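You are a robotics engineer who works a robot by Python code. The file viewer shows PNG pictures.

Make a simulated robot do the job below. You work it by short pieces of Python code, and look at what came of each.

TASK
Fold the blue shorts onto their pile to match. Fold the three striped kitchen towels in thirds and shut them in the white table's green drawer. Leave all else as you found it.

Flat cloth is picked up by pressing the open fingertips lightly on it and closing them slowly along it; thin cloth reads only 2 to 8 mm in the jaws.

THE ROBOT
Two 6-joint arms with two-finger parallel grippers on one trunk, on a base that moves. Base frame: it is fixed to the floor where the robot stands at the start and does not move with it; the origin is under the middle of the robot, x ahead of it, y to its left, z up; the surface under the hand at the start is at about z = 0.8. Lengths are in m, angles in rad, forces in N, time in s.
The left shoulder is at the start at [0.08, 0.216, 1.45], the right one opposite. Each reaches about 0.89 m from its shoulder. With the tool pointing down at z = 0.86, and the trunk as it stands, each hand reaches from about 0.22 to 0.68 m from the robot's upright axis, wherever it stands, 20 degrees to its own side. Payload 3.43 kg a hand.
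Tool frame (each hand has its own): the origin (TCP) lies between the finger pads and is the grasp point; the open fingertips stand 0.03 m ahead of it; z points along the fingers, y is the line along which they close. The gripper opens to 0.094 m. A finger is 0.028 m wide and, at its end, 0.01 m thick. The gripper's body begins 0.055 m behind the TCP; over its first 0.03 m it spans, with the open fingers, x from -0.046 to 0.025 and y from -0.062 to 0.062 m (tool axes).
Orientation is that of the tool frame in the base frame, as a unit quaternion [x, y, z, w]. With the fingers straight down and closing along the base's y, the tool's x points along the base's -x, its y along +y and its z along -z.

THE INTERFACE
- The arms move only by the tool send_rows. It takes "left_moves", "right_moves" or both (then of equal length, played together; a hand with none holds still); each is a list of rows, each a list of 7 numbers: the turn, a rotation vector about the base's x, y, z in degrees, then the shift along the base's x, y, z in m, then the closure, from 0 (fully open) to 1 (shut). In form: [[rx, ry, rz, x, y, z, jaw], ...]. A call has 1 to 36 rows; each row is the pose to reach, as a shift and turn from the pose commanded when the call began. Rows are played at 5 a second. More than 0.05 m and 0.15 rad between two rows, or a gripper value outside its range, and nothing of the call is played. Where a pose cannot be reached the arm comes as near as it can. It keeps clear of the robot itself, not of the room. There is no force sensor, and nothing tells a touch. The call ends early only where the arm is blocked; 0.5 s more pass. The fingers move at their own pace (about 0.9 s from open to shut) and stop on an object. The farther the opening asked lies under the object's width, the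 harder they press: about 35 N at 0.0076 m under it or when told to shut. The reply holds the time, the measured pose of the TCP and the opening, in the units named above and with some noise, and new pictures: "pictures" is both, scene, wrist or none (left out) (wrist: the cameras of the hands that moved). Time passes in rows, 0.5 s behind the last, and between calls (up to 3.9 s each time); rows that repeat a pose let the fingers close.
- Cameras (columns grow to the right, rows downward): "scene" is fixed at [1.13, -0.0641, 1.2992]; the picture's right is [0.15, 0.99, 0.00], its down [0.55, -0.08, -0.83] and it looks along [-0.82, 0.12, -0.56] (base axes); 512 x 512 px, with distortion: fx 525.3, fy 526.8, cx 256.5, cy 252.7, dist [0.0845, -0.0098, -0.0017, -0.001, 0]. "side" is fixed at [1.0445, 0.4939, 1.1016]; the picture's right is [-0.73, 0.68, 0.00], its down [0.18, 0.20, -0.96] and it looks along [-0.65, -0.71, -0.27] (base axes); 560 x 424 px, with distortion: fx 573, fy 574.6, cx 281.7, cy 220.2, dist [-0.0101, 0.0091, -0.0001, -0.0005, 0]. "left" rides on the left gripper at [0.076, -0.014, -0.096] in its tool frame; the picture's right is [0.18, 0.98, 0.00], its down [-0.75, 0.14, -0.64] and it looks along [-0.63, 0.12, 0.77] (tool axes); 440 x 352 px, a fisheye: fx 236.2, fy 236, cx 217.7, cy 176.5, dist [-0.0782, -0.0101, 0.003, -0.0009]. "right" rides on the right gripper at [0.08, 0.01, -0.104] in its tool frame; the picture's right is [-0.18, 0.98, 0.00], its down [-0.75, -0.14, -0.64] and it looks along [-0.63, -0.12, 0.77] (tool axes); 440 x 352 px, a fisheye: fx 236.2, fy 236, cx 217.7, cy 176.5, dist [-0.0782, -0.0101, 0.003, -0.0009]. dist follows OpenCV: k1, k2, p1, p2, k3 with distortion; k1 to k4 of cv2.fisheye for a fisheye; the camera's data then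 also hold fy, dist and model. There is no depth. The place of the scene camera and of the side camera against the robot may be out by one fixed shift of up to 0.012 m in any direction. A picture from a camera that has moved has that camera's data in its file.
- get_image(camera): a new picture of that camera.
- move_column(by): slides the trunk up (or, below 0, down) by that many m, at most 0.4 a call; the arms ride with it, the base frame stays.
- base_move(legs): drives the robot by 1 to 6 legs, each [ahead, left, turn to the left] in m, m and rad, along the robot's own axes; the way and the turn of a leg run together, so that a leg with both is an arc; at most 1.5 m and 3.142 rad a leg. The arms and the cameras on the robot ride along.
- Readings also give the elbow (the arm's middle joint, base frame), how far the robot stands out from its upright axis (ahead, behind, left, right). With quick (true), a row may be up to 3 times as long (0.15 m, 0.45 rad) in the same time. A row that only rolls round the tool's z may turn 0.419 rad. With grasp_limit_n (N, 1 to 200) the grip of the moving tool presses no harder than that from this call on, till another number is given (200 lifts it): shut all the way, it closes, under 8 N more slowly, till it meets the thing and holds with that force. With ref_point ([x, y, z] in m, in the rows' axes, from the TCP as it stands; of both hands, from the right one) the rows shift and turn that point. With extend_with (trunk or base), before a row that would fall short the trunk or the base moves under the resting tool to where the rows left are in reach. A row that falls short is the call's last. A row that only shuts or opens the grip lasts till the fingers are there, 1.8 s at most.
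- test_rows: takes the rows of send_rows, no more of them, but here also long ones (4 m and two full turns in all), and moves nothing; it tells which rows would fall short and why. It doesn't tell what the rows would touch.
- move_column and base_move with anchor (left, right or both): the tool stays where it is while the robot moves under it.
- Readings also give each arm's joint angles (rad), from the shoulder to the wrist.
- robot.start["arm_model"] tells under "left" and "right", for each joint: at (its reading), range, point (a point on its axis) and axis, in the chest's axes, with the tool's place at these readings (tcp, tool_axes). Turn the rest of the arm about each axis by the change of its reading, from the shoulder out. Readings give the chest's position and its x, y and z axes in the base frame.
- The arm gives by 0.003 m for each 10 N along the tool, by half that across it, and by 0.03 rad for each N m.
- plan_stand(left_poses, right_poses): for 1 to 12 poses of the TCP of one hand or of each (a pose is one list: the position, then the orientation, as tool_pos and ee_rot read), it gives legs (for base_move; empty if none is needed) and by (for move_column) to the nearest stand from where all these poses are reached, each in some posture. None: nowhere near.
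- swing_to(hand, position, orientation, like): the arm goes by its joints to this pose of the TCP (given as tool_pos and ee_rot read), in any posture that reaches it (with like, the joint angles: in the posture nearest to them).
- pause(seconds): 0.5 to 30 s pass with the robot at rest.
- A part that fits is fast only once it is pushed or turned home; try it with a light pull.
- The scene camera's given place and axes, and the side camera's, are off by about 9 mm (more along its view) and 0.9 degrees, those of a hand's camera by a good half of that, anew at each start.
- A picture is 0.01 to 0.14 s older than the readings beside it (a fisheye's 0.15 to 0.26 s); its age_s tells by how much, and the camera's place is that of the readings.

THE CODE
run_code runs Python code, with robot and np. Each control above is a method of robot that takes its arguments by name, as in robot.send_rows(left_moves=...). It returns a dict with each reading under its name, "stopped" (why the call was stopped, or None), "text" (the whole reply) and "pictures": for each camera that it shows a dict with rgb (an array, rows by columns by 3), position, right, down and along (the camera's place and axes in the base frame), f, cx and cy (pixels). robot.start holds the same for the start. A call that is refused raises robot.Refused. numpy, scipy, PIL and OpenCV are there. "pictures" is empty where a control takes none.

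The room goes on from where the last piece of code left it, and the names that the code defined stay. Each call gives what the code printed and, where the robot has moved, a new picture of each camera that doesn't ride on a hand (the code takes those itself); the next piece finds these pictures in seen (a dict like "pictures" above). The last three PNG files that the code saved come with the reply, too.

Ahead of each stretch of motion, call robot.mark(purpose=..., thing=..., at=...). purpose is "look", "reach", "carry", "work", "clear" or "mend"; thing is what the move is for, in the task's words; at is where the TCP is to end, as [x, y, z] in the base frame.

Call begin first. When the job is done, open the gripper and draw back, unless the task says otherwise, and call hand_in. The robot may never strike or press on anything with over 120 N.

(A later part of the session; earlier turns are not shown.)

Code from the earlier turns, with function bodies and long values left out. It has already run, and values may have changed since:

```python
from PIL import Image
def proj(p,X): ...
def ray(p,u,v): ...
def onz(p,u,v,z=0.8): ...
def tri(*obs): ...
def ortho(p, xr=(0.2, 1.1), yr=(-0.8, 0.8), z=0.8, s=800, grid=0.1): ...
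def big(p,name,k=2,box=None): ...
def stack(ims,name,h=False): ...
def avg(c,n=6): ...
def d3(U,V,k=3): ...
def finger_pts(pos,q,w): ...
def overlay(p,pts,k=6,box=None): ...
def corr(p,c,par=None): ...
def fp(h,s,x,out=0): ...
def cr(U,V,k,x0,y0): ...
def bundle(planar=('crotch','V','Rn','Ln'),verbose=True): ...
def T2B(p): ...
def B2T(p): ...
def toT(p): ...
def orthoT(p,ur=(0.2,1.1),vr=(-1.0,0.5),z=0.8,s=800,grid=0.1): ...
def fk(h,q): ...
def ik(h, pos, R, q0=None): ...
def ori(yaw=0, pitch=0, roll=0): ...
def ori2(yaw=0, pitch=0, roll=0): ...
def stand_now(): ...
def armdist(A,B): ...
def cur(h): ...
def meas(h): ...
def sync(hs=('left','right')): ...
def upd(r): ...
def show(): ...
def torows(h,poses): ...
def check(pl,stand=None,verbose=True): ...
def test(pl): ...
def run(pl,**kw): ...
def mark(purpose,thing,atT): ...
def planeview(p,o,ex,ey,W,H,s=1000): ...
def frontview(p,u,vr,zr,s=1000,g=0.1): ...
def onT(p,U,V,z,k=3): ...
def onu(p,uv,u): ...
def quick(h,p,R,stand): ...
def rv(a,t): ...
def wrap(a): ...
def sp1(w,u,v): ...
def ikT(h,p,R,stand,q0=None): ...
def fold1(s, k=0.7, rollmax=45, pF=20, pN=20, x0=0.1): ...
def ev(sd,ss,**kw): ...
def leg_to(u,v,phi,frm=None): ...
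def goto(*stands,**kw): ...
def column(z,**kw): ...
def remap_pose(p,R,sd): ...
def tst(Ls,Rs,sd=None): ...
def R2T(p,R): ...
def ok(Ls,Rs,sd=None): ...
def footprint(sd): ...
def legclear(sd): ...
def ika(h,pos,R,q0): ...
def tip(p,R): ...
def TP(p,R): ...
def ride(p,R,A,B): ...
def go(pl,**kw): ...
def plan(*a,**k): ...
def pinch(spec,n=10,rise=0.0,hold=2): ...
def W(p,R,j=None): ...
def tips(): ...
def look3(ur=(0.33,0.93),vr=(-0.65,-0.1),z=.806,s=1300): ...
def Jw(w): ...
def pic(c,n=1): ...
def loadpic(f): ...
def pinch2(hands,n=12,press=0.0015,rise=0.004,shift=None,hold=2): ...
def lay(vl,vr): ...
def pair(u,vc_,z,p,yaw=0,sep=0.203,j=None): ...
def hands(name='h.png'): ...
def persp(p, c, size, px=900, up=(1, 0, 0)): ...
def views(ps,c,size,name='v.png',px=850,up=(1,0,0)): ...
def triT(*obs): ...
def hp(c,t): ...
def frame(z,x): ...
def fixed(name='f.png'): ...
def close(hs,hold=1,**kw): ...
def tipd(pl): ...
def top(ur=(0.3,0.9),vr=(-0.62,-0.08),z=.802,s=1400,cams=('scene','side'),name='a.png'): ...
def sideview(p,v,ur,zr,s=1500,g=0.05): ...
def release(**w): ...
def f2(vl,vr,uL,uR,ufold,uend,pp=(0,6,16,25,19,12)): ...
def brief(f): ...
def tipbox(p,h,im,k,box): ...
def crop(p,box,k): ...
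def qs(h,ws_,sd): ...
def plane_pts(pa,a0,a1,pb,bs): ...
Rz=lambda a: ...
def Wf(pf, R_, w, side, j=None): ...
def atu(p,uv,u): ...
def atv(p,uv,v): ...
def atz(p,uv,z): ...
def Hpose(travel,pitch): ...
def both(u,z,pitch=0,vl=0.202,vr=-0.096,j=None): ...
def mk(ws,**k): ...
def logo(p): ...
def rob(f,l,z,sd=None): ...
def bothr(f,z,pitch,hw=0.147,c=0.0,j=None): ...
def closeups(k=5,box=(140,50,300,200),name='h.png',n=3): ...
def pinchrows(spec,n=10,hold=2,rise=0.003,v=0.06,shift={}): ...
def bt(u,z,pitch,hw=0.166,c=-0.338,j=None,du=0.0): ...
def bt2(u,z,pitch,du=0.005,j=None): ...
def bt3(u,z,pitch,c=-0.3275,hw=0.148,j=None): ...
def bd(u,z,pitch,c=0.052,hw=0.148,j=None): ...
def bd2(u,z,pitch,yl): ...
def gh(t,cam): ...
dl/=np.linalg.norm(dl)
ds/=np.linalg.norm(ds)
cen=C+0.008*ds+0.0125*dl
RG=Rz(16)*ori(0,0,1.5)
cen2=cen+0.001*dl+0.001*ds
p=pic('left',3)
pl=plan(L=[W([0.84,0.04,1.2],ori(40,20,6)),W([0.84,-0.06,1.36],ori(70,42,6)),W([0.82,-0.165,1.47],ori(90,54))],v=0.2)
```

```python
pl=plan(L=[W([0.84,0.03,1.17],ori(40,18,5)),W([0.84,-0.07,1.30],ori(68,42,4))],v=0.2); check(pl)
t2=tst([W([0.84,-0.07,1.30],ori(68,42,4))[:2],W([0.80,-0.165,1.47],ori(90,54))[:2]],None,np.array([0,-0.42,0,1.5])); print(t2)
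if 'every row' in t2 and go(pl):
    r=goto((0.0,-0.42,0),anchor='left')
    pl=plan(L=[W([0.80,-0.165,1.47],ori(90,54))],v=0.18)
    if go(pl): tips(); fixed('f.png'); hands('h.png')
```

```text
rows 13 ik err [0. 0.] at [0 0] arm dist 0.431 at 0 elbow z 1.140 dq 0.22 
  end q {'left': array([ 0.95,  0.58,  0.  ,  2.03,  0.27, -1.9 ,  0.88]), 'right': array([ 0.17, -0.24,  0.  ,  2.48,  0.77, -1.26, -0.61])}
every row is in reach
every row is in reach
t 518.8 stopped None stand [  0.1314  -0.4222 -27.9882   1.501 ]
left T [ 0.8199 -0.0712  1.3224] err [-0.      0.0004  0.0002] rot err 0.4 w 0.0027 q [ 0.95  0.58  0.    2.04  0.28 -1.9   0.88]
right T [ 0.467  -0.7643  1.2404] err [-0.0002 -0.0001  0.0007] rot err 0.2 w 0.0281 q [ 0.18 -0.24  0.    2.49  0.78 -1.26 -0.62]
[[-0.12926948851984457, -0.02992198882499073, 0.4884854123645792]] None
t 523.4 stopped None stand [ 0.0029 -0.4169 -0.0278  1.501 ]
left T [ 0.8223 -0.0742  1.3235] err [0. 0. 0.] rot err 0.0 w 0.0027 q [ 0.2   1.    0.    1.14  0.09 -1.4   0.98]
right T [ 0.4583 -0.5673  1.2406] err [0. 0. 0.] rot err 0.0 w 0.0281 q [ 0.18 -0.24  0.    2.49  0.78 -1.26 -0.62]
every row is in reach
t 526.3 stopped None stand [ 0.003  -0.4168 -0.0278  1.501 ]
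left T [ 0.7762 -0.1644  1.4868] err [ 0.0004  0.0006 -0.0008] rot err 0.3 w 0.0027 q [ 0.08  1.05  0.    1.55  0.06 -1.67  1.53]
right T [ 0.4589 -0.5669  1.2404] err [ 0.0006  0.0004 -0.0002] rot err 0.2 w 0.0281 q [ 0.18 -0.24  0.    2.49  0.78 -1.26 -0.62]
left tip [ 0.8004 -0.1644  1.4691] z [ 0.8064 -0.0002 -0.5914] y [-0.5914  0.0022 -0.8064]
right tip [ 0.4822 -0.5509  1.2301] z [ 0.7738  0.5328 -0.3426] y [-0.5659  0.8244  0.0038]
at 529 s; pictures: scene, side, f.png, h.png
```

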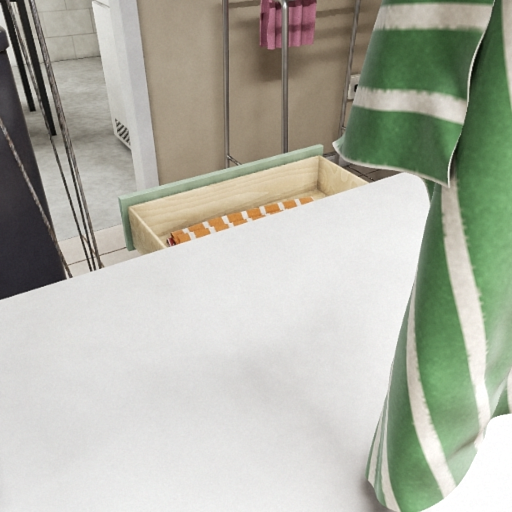

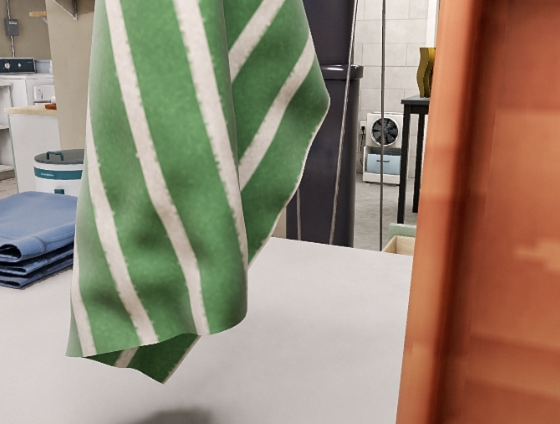

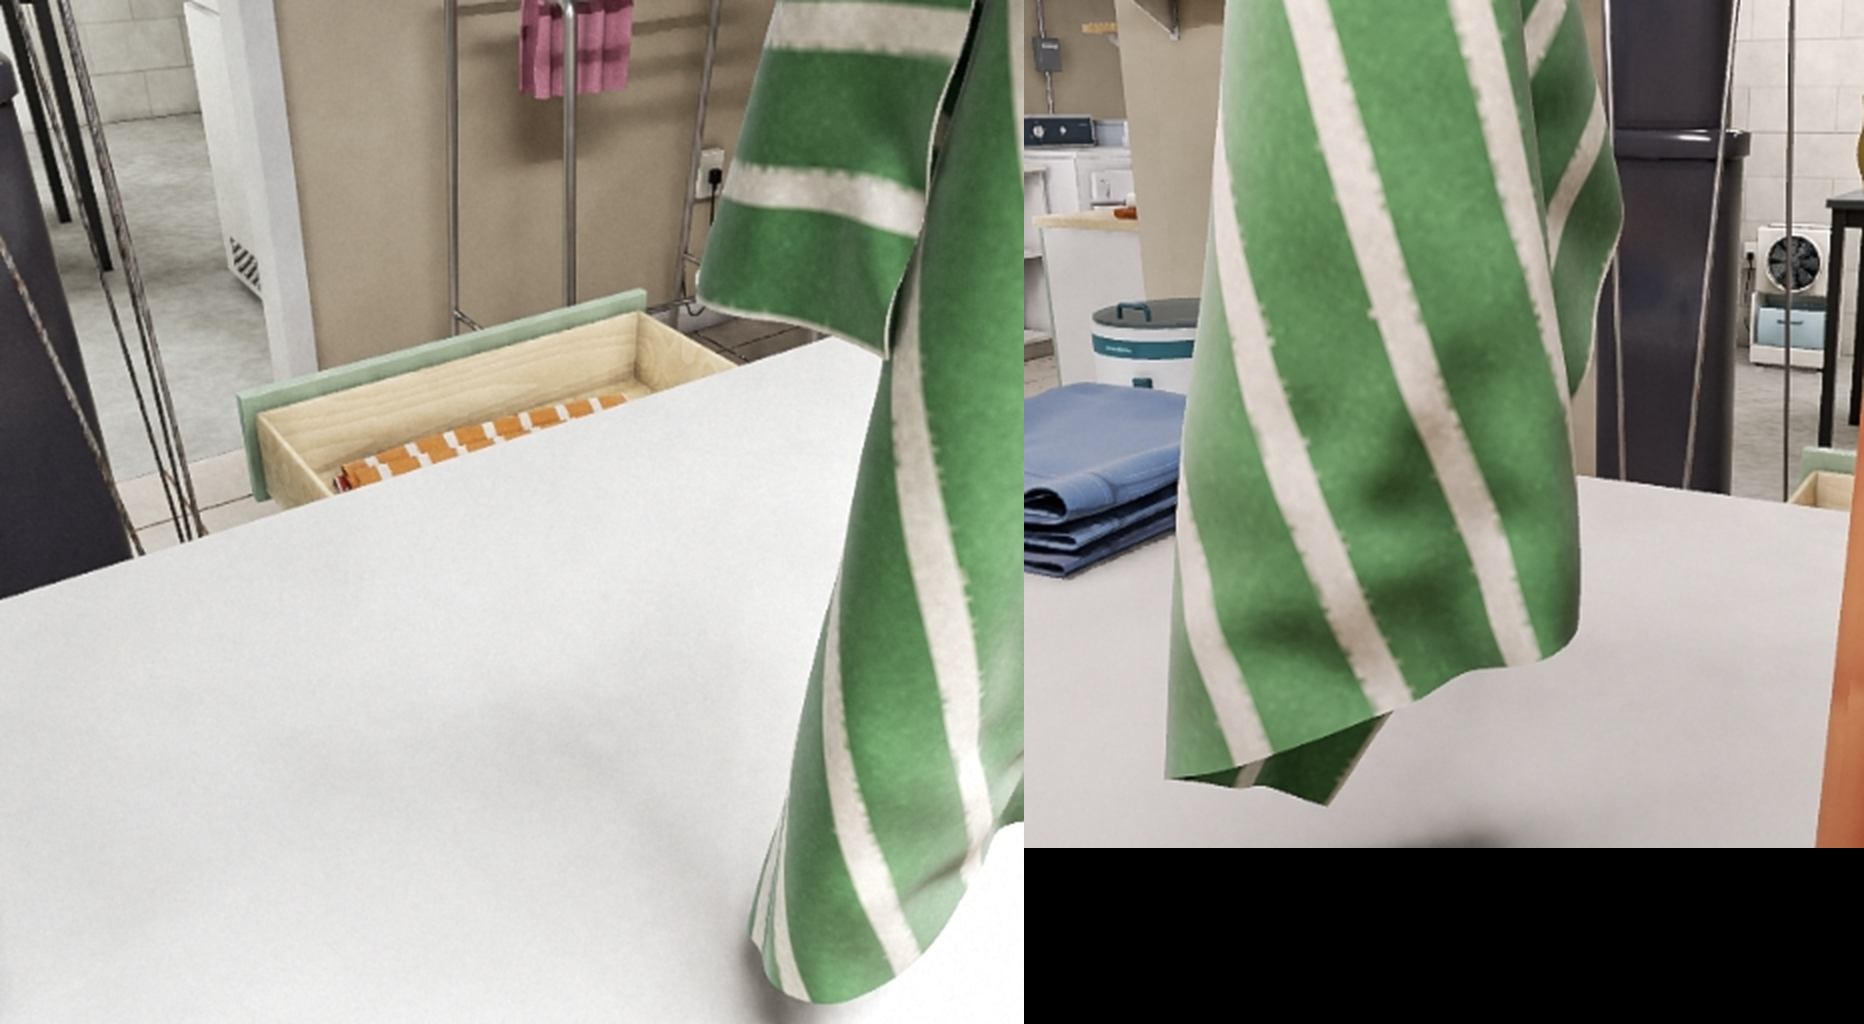

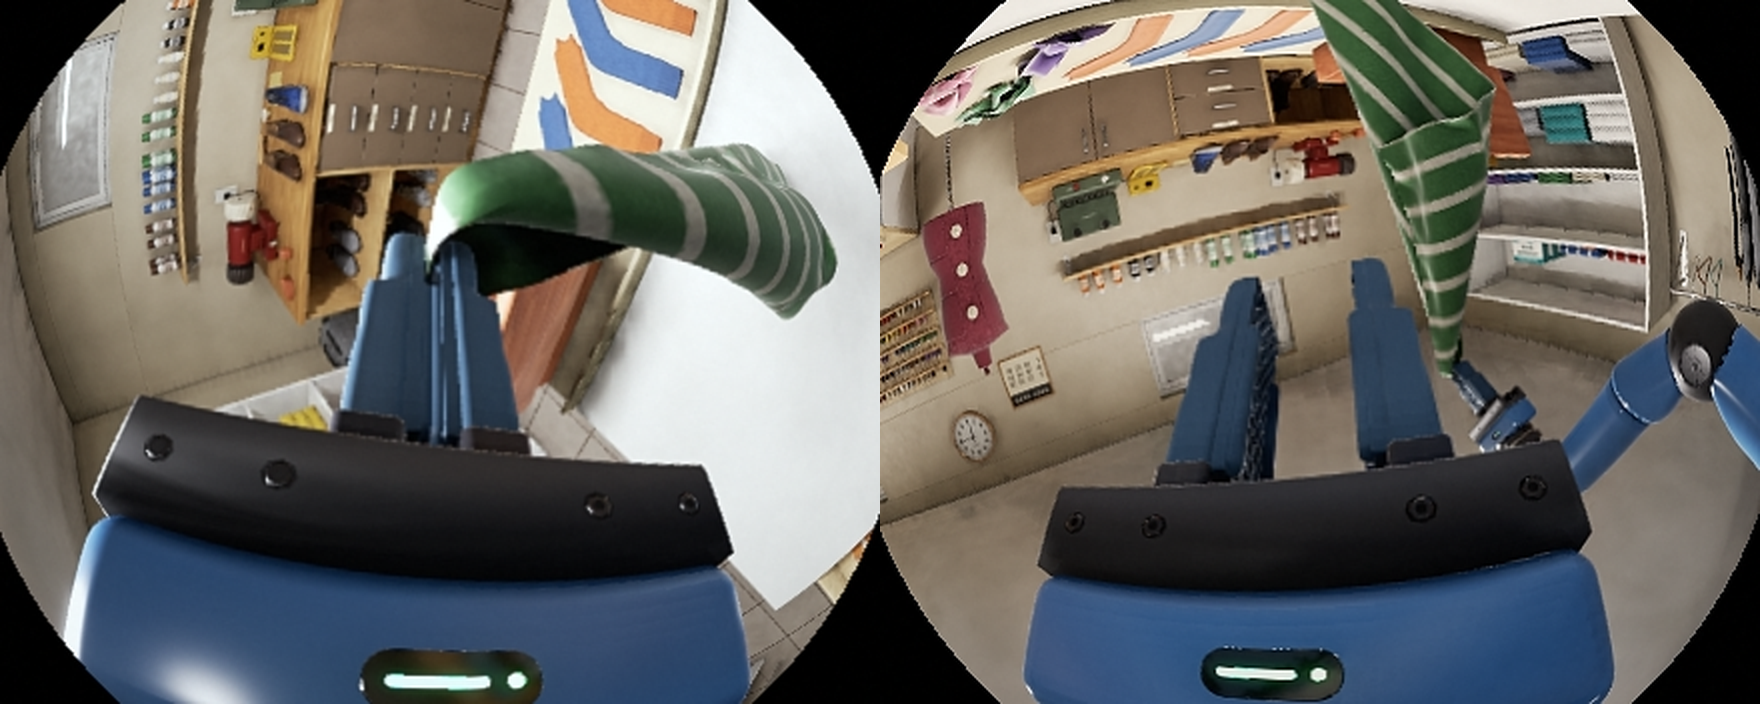

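```python
c=pic('scene',4); b=pic('right',4); d=pic('side',4); a=pic('left',4)
vs=views([b,c],[0.78,-0.22,1.2],0.36,'v.png',900,up=(0,0,1))
```

```text
at 533 s; pictures: v.png
```

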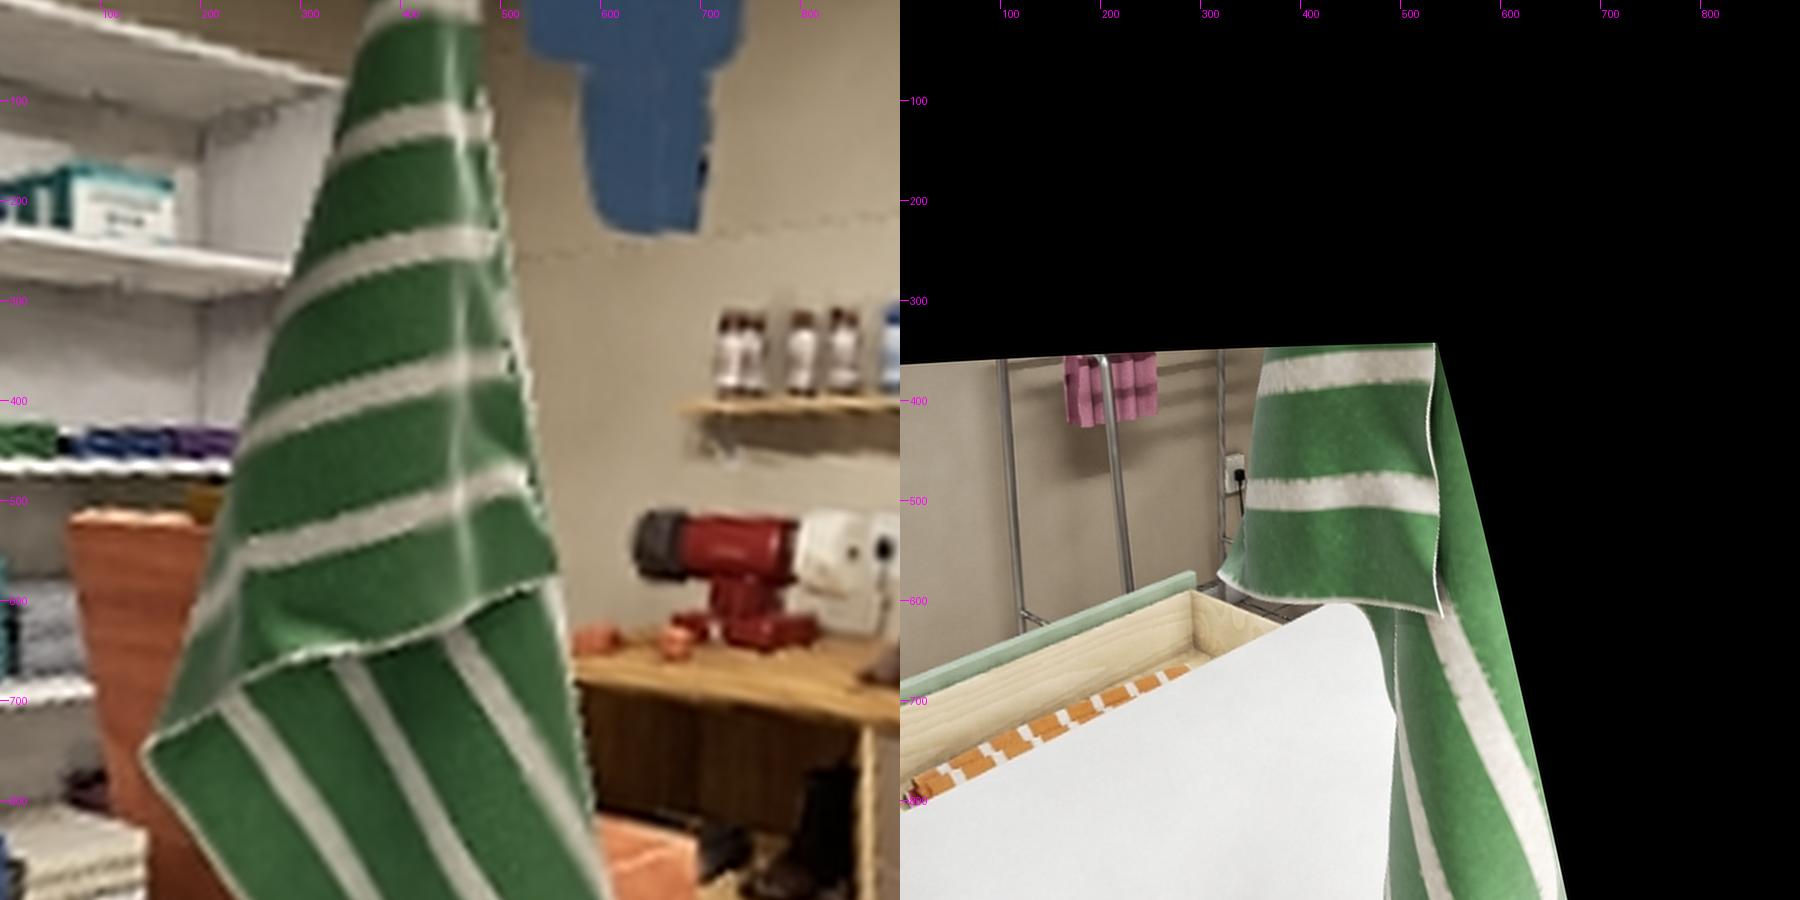

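```python
r_,s_=vs; print(logo(b))
print('corner',triT((r_,557,573),(s_,542,613)))
print('stripe1 end',triT((r_,527,478),(s_,538,497)))
print('stripe2 end',triT((r_,505,365),(s_,533,365)))
print('crease at hem',triT((r_,470,608),(s_,470,603)))
print('bulge',triT((r_,240,680),(s_,320,575)),triT((r_,300,655),(s_,330,582)))
print('side cam bend',triT((r_,145,755),(d,329,100)))
print('bottom',triT((c,400,509),(d,66,355)))
```

```text
[(np.float64(188.4), np.float64(336.4), 171), (np.float64(219.1), np.float64(336.7), 35)]
corner (array([ 0.8341, -0.2312,  1.1487]), [0.0006, 0.0006])
stripe1 end (array([ 0.825 , -0.2224,  1.1892]), [0.001, 0.001])
stripe2 end (array([ 0.8174, -0.2168,  1.2369]), [0.0012, 0.0012])
crease at hem (array([ 0.7914, -0.2205,  1.1363]), [0.0005, 0.0005])
bulge (array([ 0.6844, -0.207 ,  1.1162]), [0.0009, 0.0009]) (array([ 0.704 , -0.2178,  1.123 ]), [0.0022, 0.0022])
side cam bend (array([ 0.7116, -0.1125,  1.0707]), [0.0029, 0.0029])
bottom (array([ 0.867 , -0.266 ,  0.8843]), [0.002, 0.002])
at 533 s; pictures: none, as the robot has not moved
```

```python
mark('work','green striped towel',[0.77,-0.22,1.49])
pl=plan(L=[W([0.795,-0.19,1.47],ori(35,50)),W([0.79,-0.215,1.47],ori(-20,48))],v=0.15,w=0.62); check(pl)
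if go(pl):
    robot_r=robot.pause(seconds=0.6); upd(robot_r)
    c=pic('scene',4); b=pic('right',4); d=pic('side',4); a=pic('left',4); tips()
    vs=views([b,c],[0.76,-0.22,1.17],0.36,'v.png',900,up=(0,0,1)); hands('h.png')
```

```text
rows 19 ik err [0. 0.] at [0 0] arm dist 0.382 at 18 elbow z 1.140 dq 0.12 
  end q {'left': array([-0.03,  1.11,  0.  ,  1.51, -0.02, -1.77, -0.34]), 'right': array([ 0.2 , -0.24,  0.  ,  2.49,  0.79, -1.27, -0.62])}
every row is in reach
t 537.5 stopped None stand [ 0.003  -0.4168 -0.0278  1.501 ]
left T [ 0.7684 -0.2147  1.489 ] err [ 0.0007  0.0003 -0.0011] rot err 0.2 w 0.0027 q [-0.02  1.1   0.    1.51 -0.02 -1.78 -0.34]
right T [ 0.4589 -0.567   1.2404] err [ 0.0006  0.0003 -0.0002] rot err 0.2 w 0.0281 q [ 0.18 -0.24  0.    2.49  0.78 -1.26 -0.62]
left tip [ 0.7907 -0.2146  1.469 ] z [ 0.7432  0.0019 -0.6691] y [0.228  0.9394 0.2559]
right tip [ 0.4821 -0.551   1.2301] z [ 0.7738  0.5328 -0.3426] y [-0.5659  0.8244  0.0038]
at 546 s; pictures: scene, side, v.png, h.png
```

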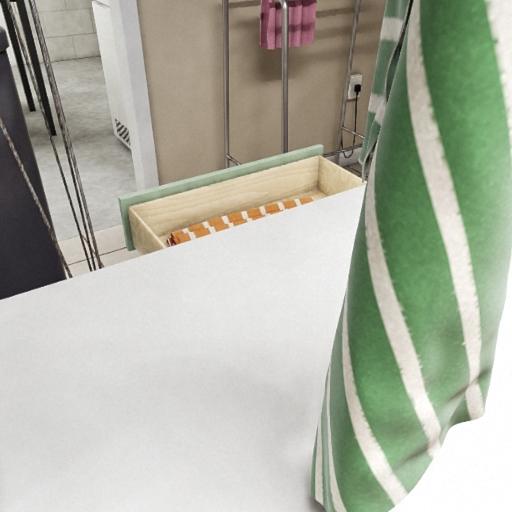

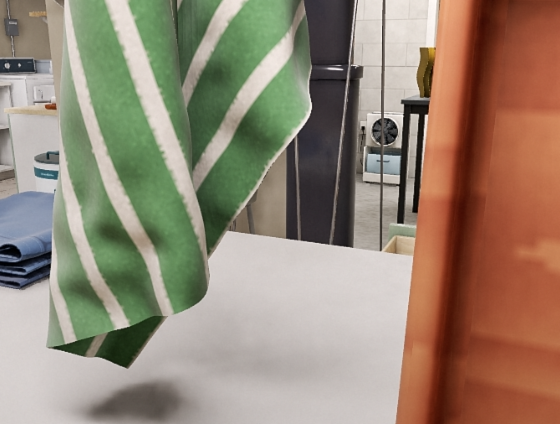

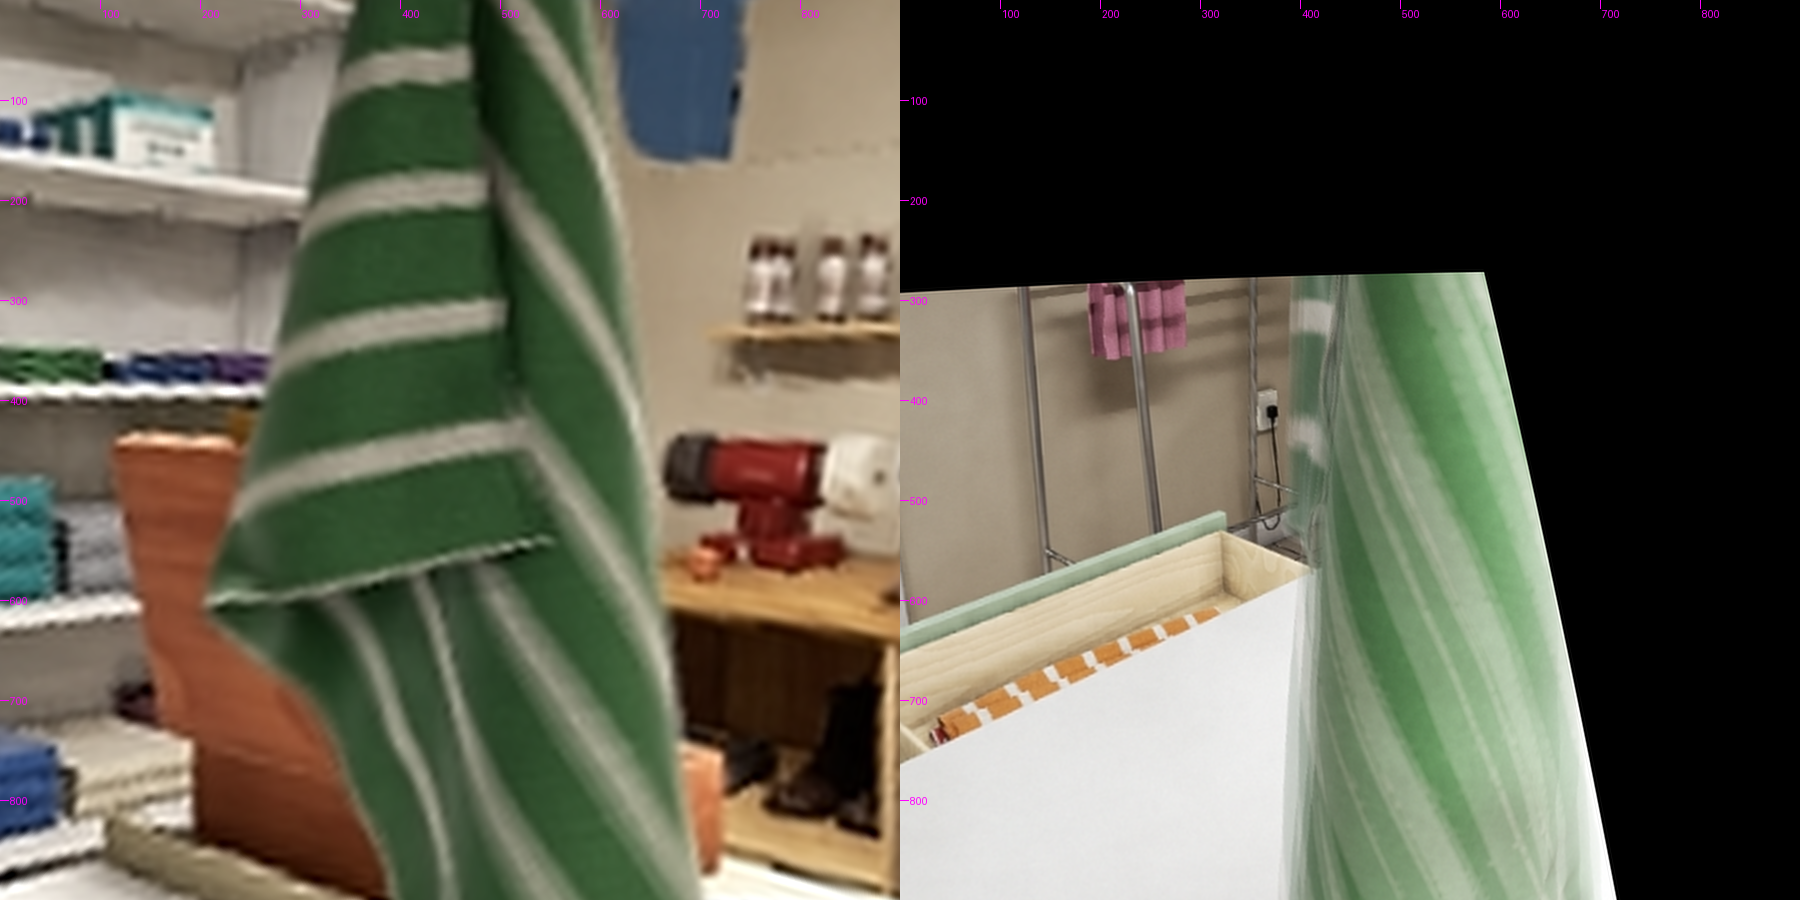

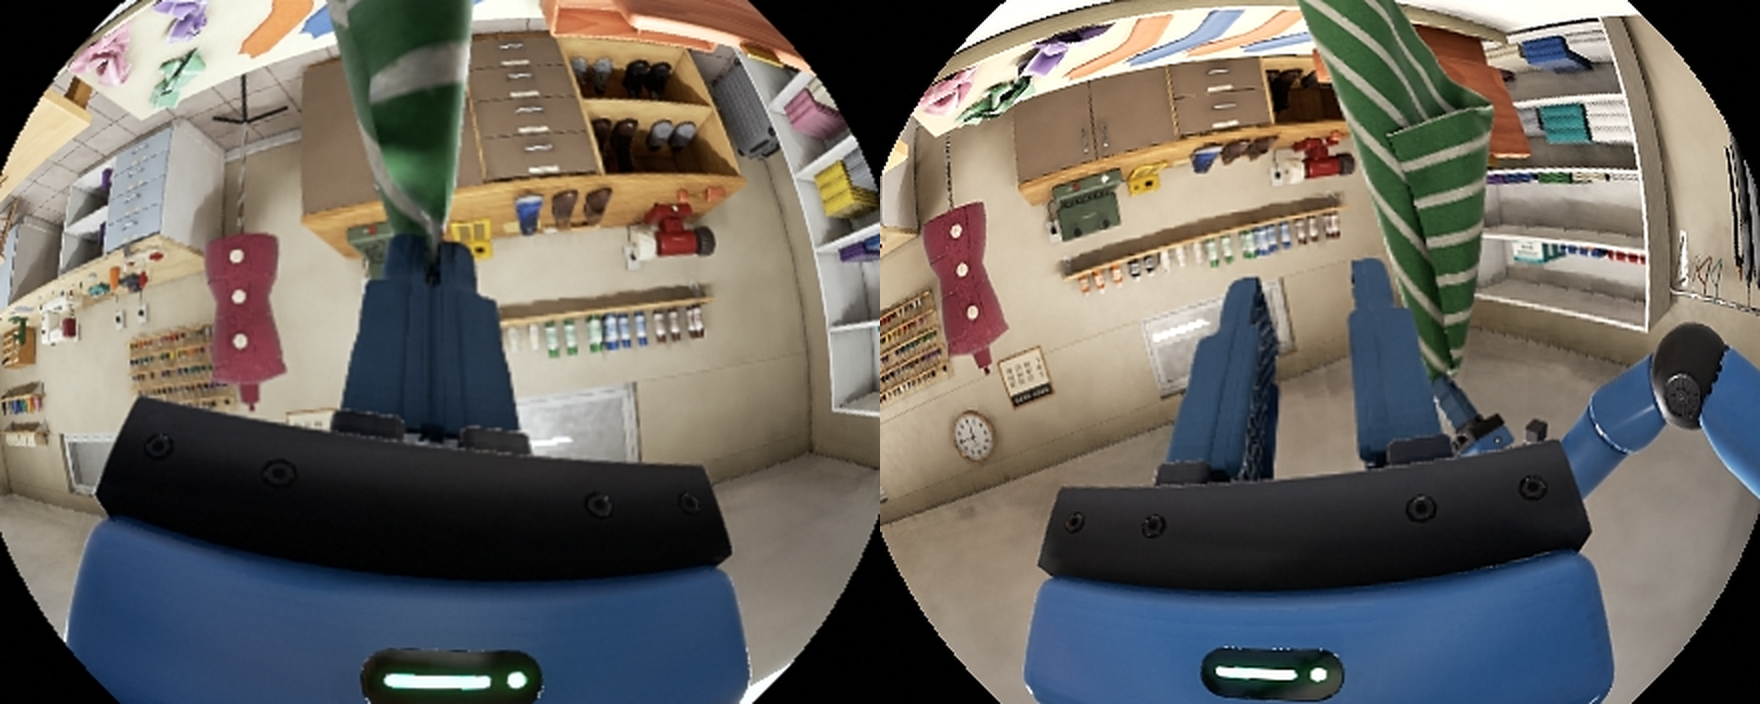

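```python
c=pic('scene',1); b=pic('right',1); d=pic('side',1)
vs=views([b,c],[0.76,-0.24,1.17],0.30,'v.png',900,up=(0,0,1)); big(d,'s.png',2)
```

```text
at 546 s; pictures: v.png, s.png
```

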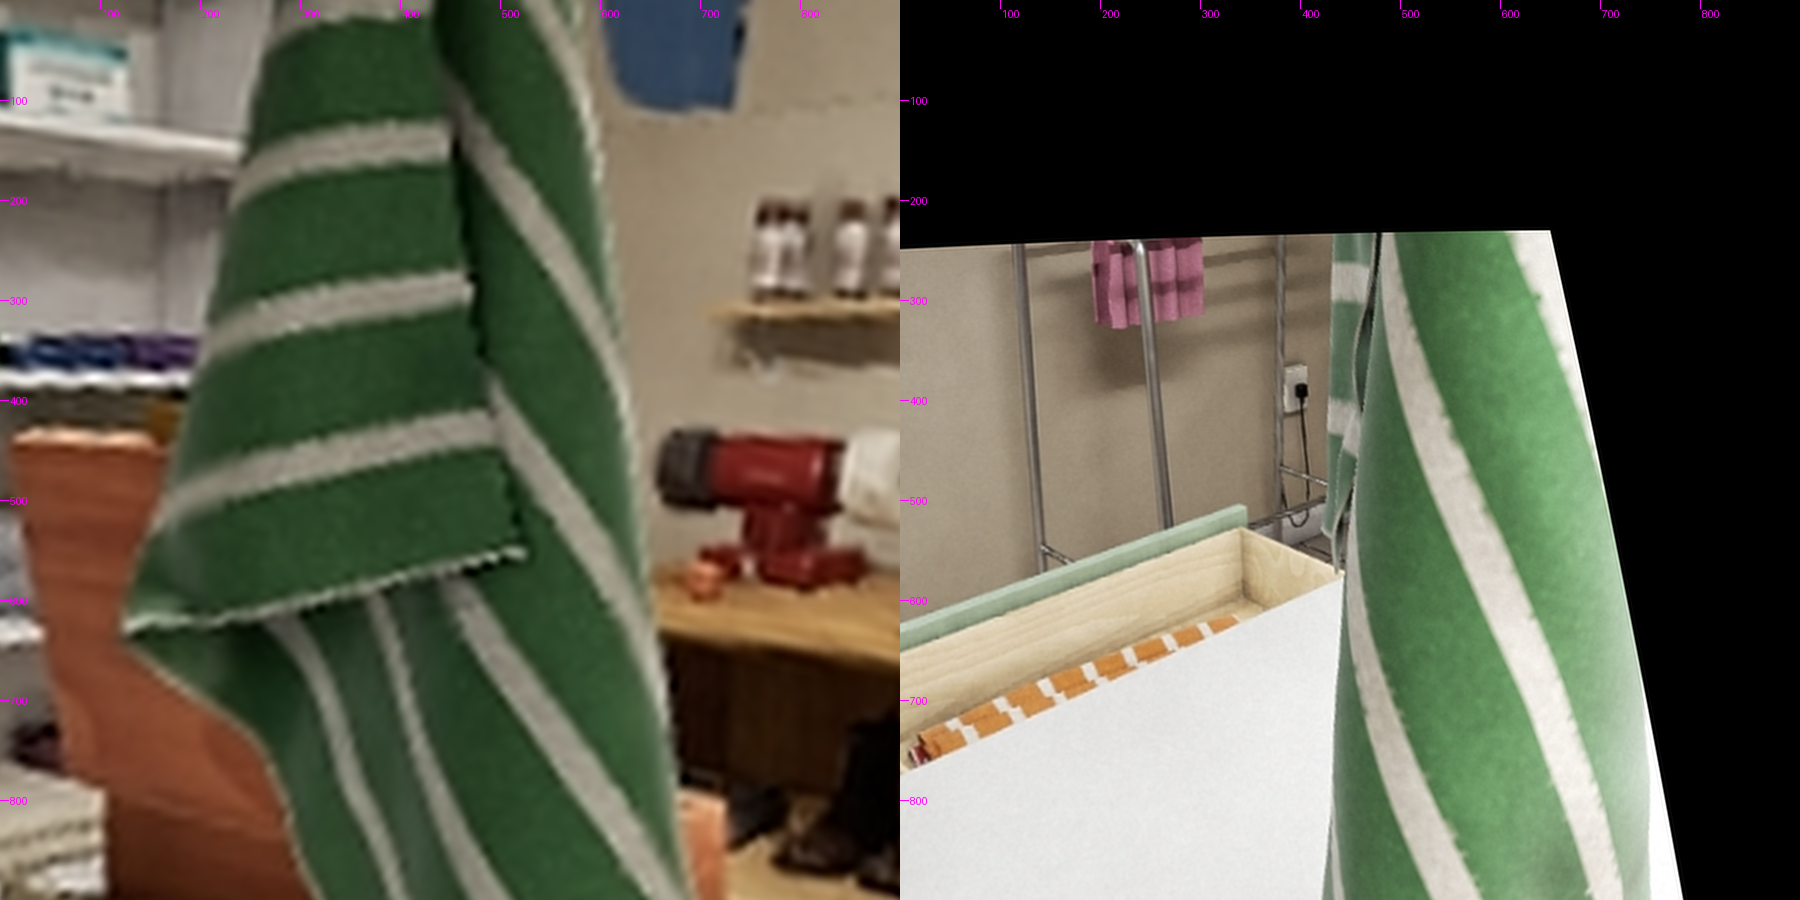

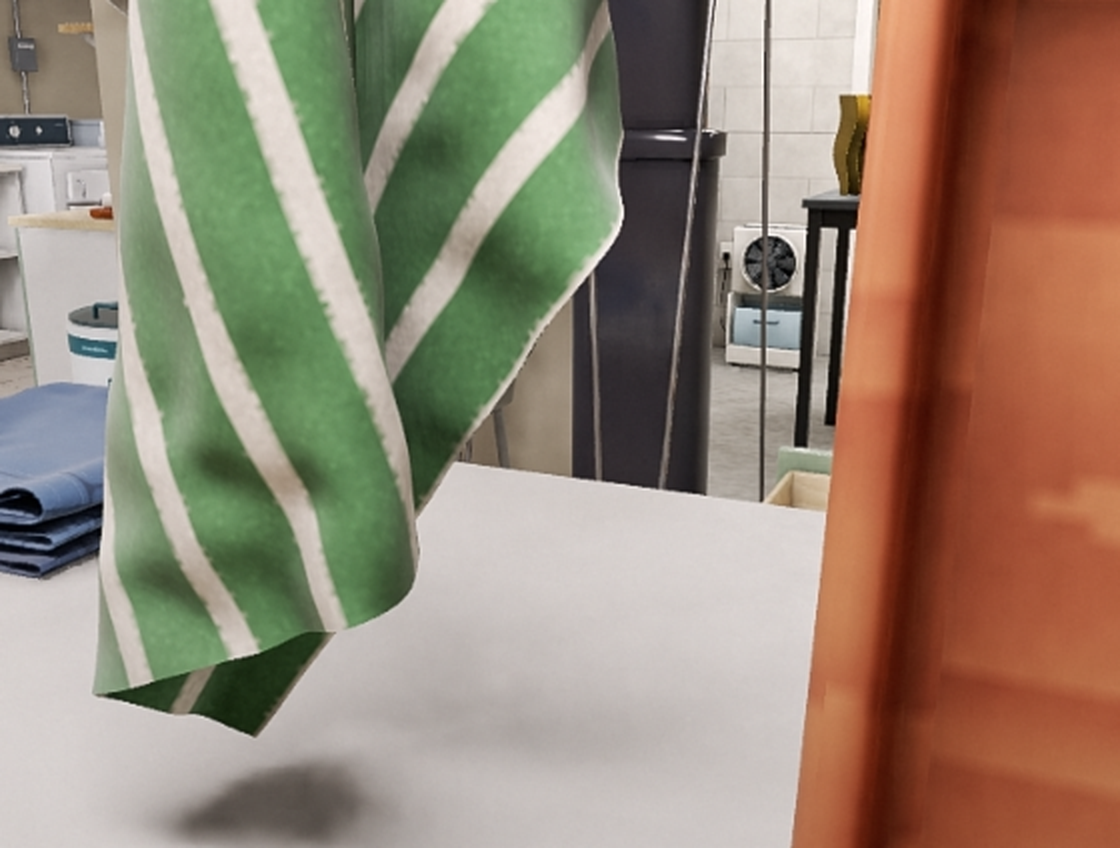

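```python
r_,s_=vs
print('corner',triT((r_,526,552),(s_,437,572)))
print('stripe1 end',triT((r_,497,427),(s_,450,440)))
print('stripe2 end',triT((r_,471,288),(s_,470,290)))
print('bulge',triT((r_,125,628),(s_,424,528)), triT((r_,200,620),(s_,424,528)))
print('bend',triT((r_,265,748),(d,311,110)))
```

```text
corner (array([ 0.7748, -0.2607,  1.1365]), [0.0005, 0.0005])
stripe1 end (array([ 0.7711, -0.251 ,  1.1781]), [0.0007, 0.0007])
stripe2 end (array([ 0.7697, -0.2407,  1.2246]), [0.0007, 0.0007])
bulge (array([ 0.6798, -0.1743,  1.1048]), [0.0082, 0.0082]) (array([ 0.6961, -0.1903,  1.1107]), [0.0044, 0.0044])
bend (array([ 0.7842, -0.1085,  1.0559]), [0.012, 0.012])
at 546 s; pictures: none, as the robot has not moved
```

```python
def curve(pts,n=200):
    pts=np.array(pts,float); s=np.r_[0,np.cumsum(np.linalg.norm(np.diff(pts,axis=0),axis=1))]; t=np.linspace(0,s[-1],n)
    return np.c_[np.interp(t,s,pts[:,0]),np.interp(t,s,pts[:,1])]
def match(v1,p1,v2,c2):
    best=None
    for q in c2:
        X,e=triT((v1,*p1),(v2,*q))
        if best is None or e[0]<best[1]: best=(X,e[0],q)
    return best
cA=curve([(482,235),(497,300),(515,400),(555,500),(600,610),(650,720),(695,830),(708,900)],120)
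cB=curve([(450,520),(458,620),(478,720),(515,810),(560,900)],120)
for p1 in [(455,100),(500,165),(550,240),(595,320),(622,395)]:
    X,e,q=match(r_,p1,s_,cA); print('A',p1,X.round(3),round(e,4),q.round())
for p1 in [(490,385),(520,440),(570,515),(620,590),(652,650)]:
    X,e,q=match(r_,p1,s_,cB); print('B',p1,X.round(3),round(e,4),q.round())
stack([Image.fromarray(r_['rgb']).crop((380,250,700,700)).resize((960,1350),Image.BICUBIC),Image.fromarray(s_['rgb']).crop((380,250,600,700)).resize((660,1350),Image.BICUBIC)],'z.png',True)
```

```text
A (455, 100) [ 0.769 -0.239  1.264] 0.0223 [482. 235.]
A (500, 165) [ 0.779 -0.247  1.255] 0.0106 [482. 235.]
A (550, 240) [ 0.792 -0.257  1.24 ] 0.0002 [487. 258.]
A (595, 320) [ 0.807 -0.264  1.214] 0.0001 [508. 363.]
A (622, 395) [ 0.821 -0.266  1.188] 0.0 [541. 464.]
B (490, 385) [ 0.775 -0.254  1.174] 0.0189 [450. 520.]
B (520, 440) [ 0.78  -0.259  1.165] 0.0085 [450. 520.]
B (570, 515) [ 0.789 -0.268  1.148] 0.0002 [453. 564.]
B (620, 590) [ 0.805 -0.277  1.122] 0.0001 [467. 667.]
B (652, 650) [ 0.818 -0.281  1.1  ] 0.0001 [491. 751.]
at 546 s; pictures: z.png
```

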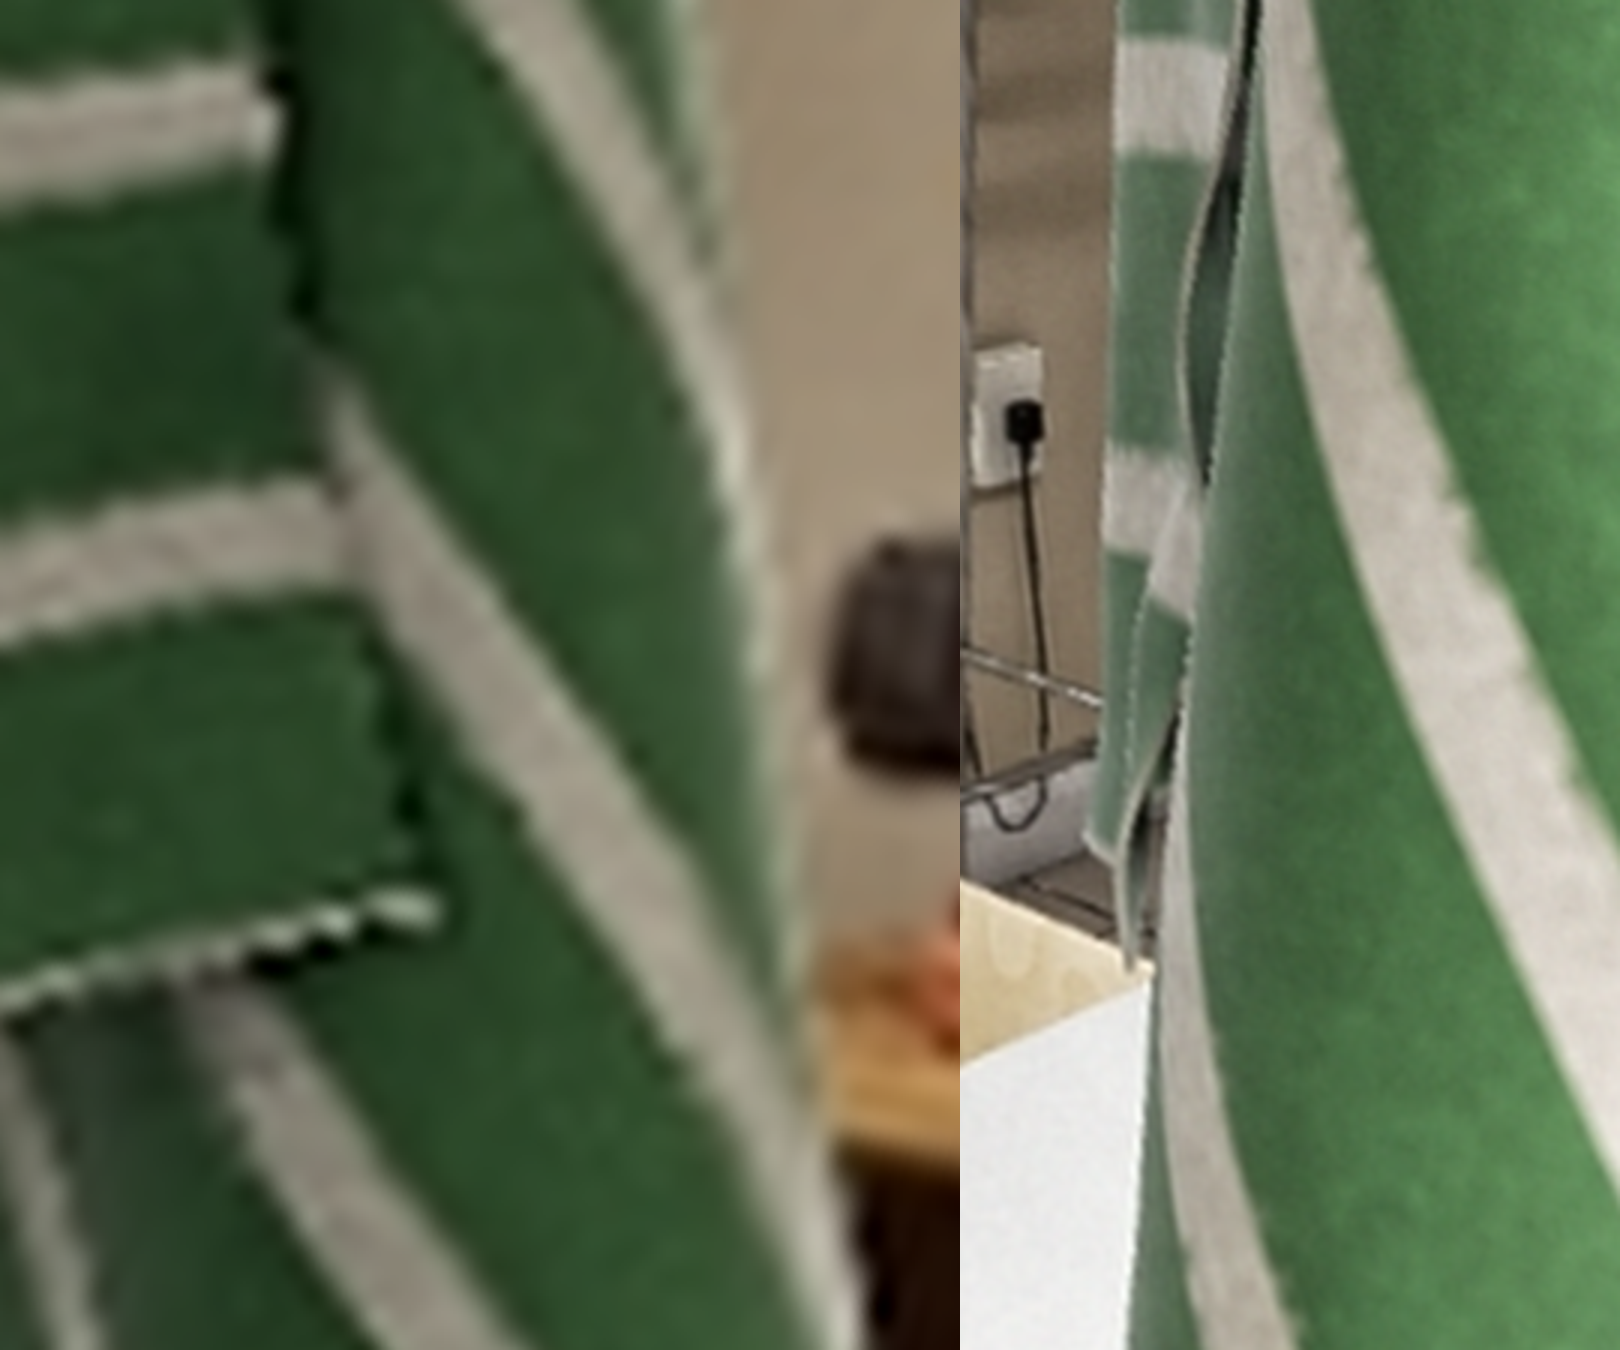

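```python
for pit,u_ in ((14,0.775),(16,0.775),(18,0.78),(20,0.78)):
    pl=plan(L=[W([0.80,-0.215,1.468],ori(-20,32)),W([u_,-0.215,1.465],ori(-20,pit))],v=0.1,w=0.35)
    if 'every row' in test(pl)['text']: break
print(pit); check(pl)
if go(pl):
    upd(robot.pause(seconds=1.5))
    c=pic('scene',1); b=pic('right',1); d=pic('side',1); tips()
    vs=views([b,c],[0.75,-0.22,1.17],0.36,'v.png',900,up=(0,0,1))
```

```text
every row is in reach
14
rows 12 ik err [0.0017 0.    ] at [11  0] arm dist 0.383 at 0 elbow z 1.140 dq 0.09 
  end q {'left': array([-0.02,  1.53,  0.  ,  0.71, -0.01, -2.  , -0.33]), 'right': array([ 0.2 , -0.24,  0.  ,  2.49,  0.79, -1.27, -0.62])}
every row is in reach
t 548.4 stopped None stand [ 0.003  -0.4168 -0.0278  1.5009]
left T [ 0.7677 -0.2146  1.4934] err [-0.      0.0004 -0.0007] rot err 0.2 w 0.0027 q [-0.01  1.52  0.    0.74 -0.   -2.01 -0.33]
right T [ 0.4588 -0.567   1.2404] err [ 0.0005  0.0003 -0.0002] rot err 0.2 w 0.0281 q [ 0.18 -0.24  0.    2.49  0.78 -1.26 -0.62]
left tip [ 0.7754 -0.2147  1.4644] z [ 0.2476  0.0008 -0.9689] y [0.3295 0.9403 0.085 ]
right tip [ 0.4821 -0.551   1.2301] z [ 0.7738  0.5328 -0.3426] y [-0.5659  0.8244  0.0038]
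at 552 s; pictures: scene, side, v.png
```

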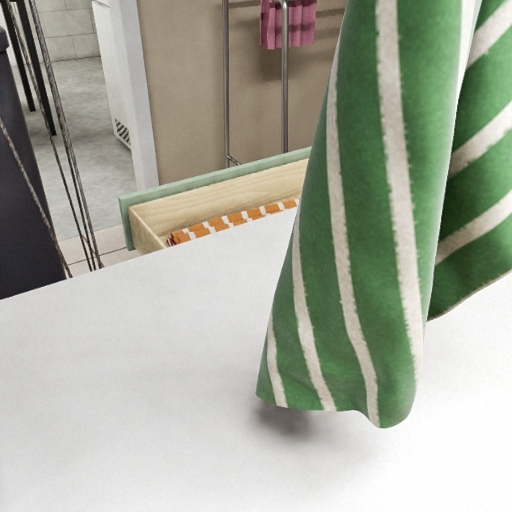

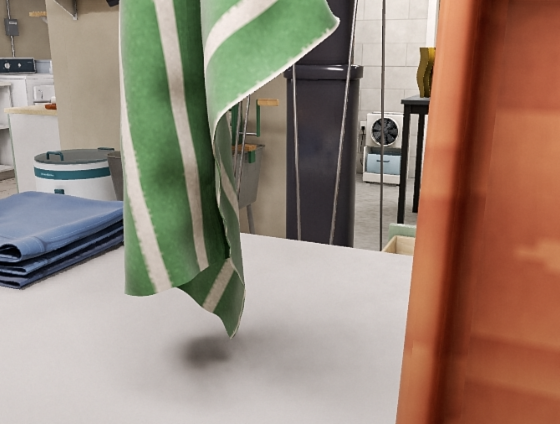

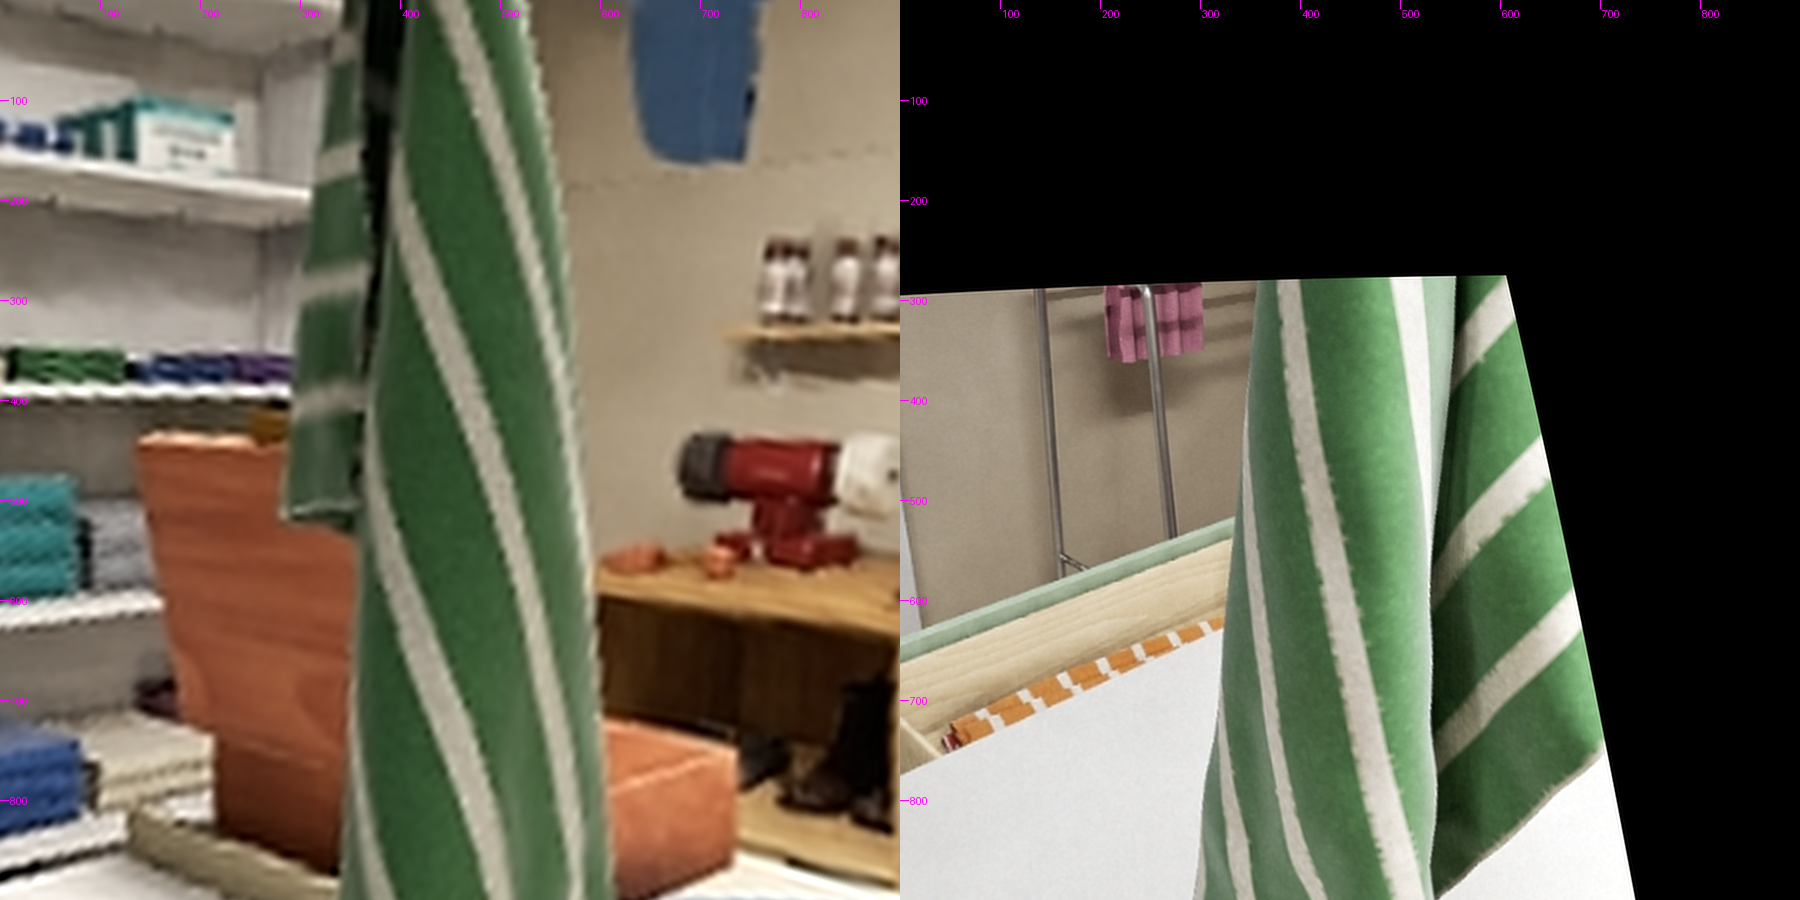

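```python
b=pic('right',2); d=pic('side',1); a=pic('left',2); c=pic('scene',1)
vs=views([b],[0.74,-0.18,1.17],0.2,'v.png',1000,up=(0,0,1)); r_=vs[0]
hands('h.png'); print(toT(b)['position']); big(d,'s.png',2)
```

```text
[ 0.3495 -0.6202  1.1957]
at 552 s; pictures: v.png, h.png, s.png
```

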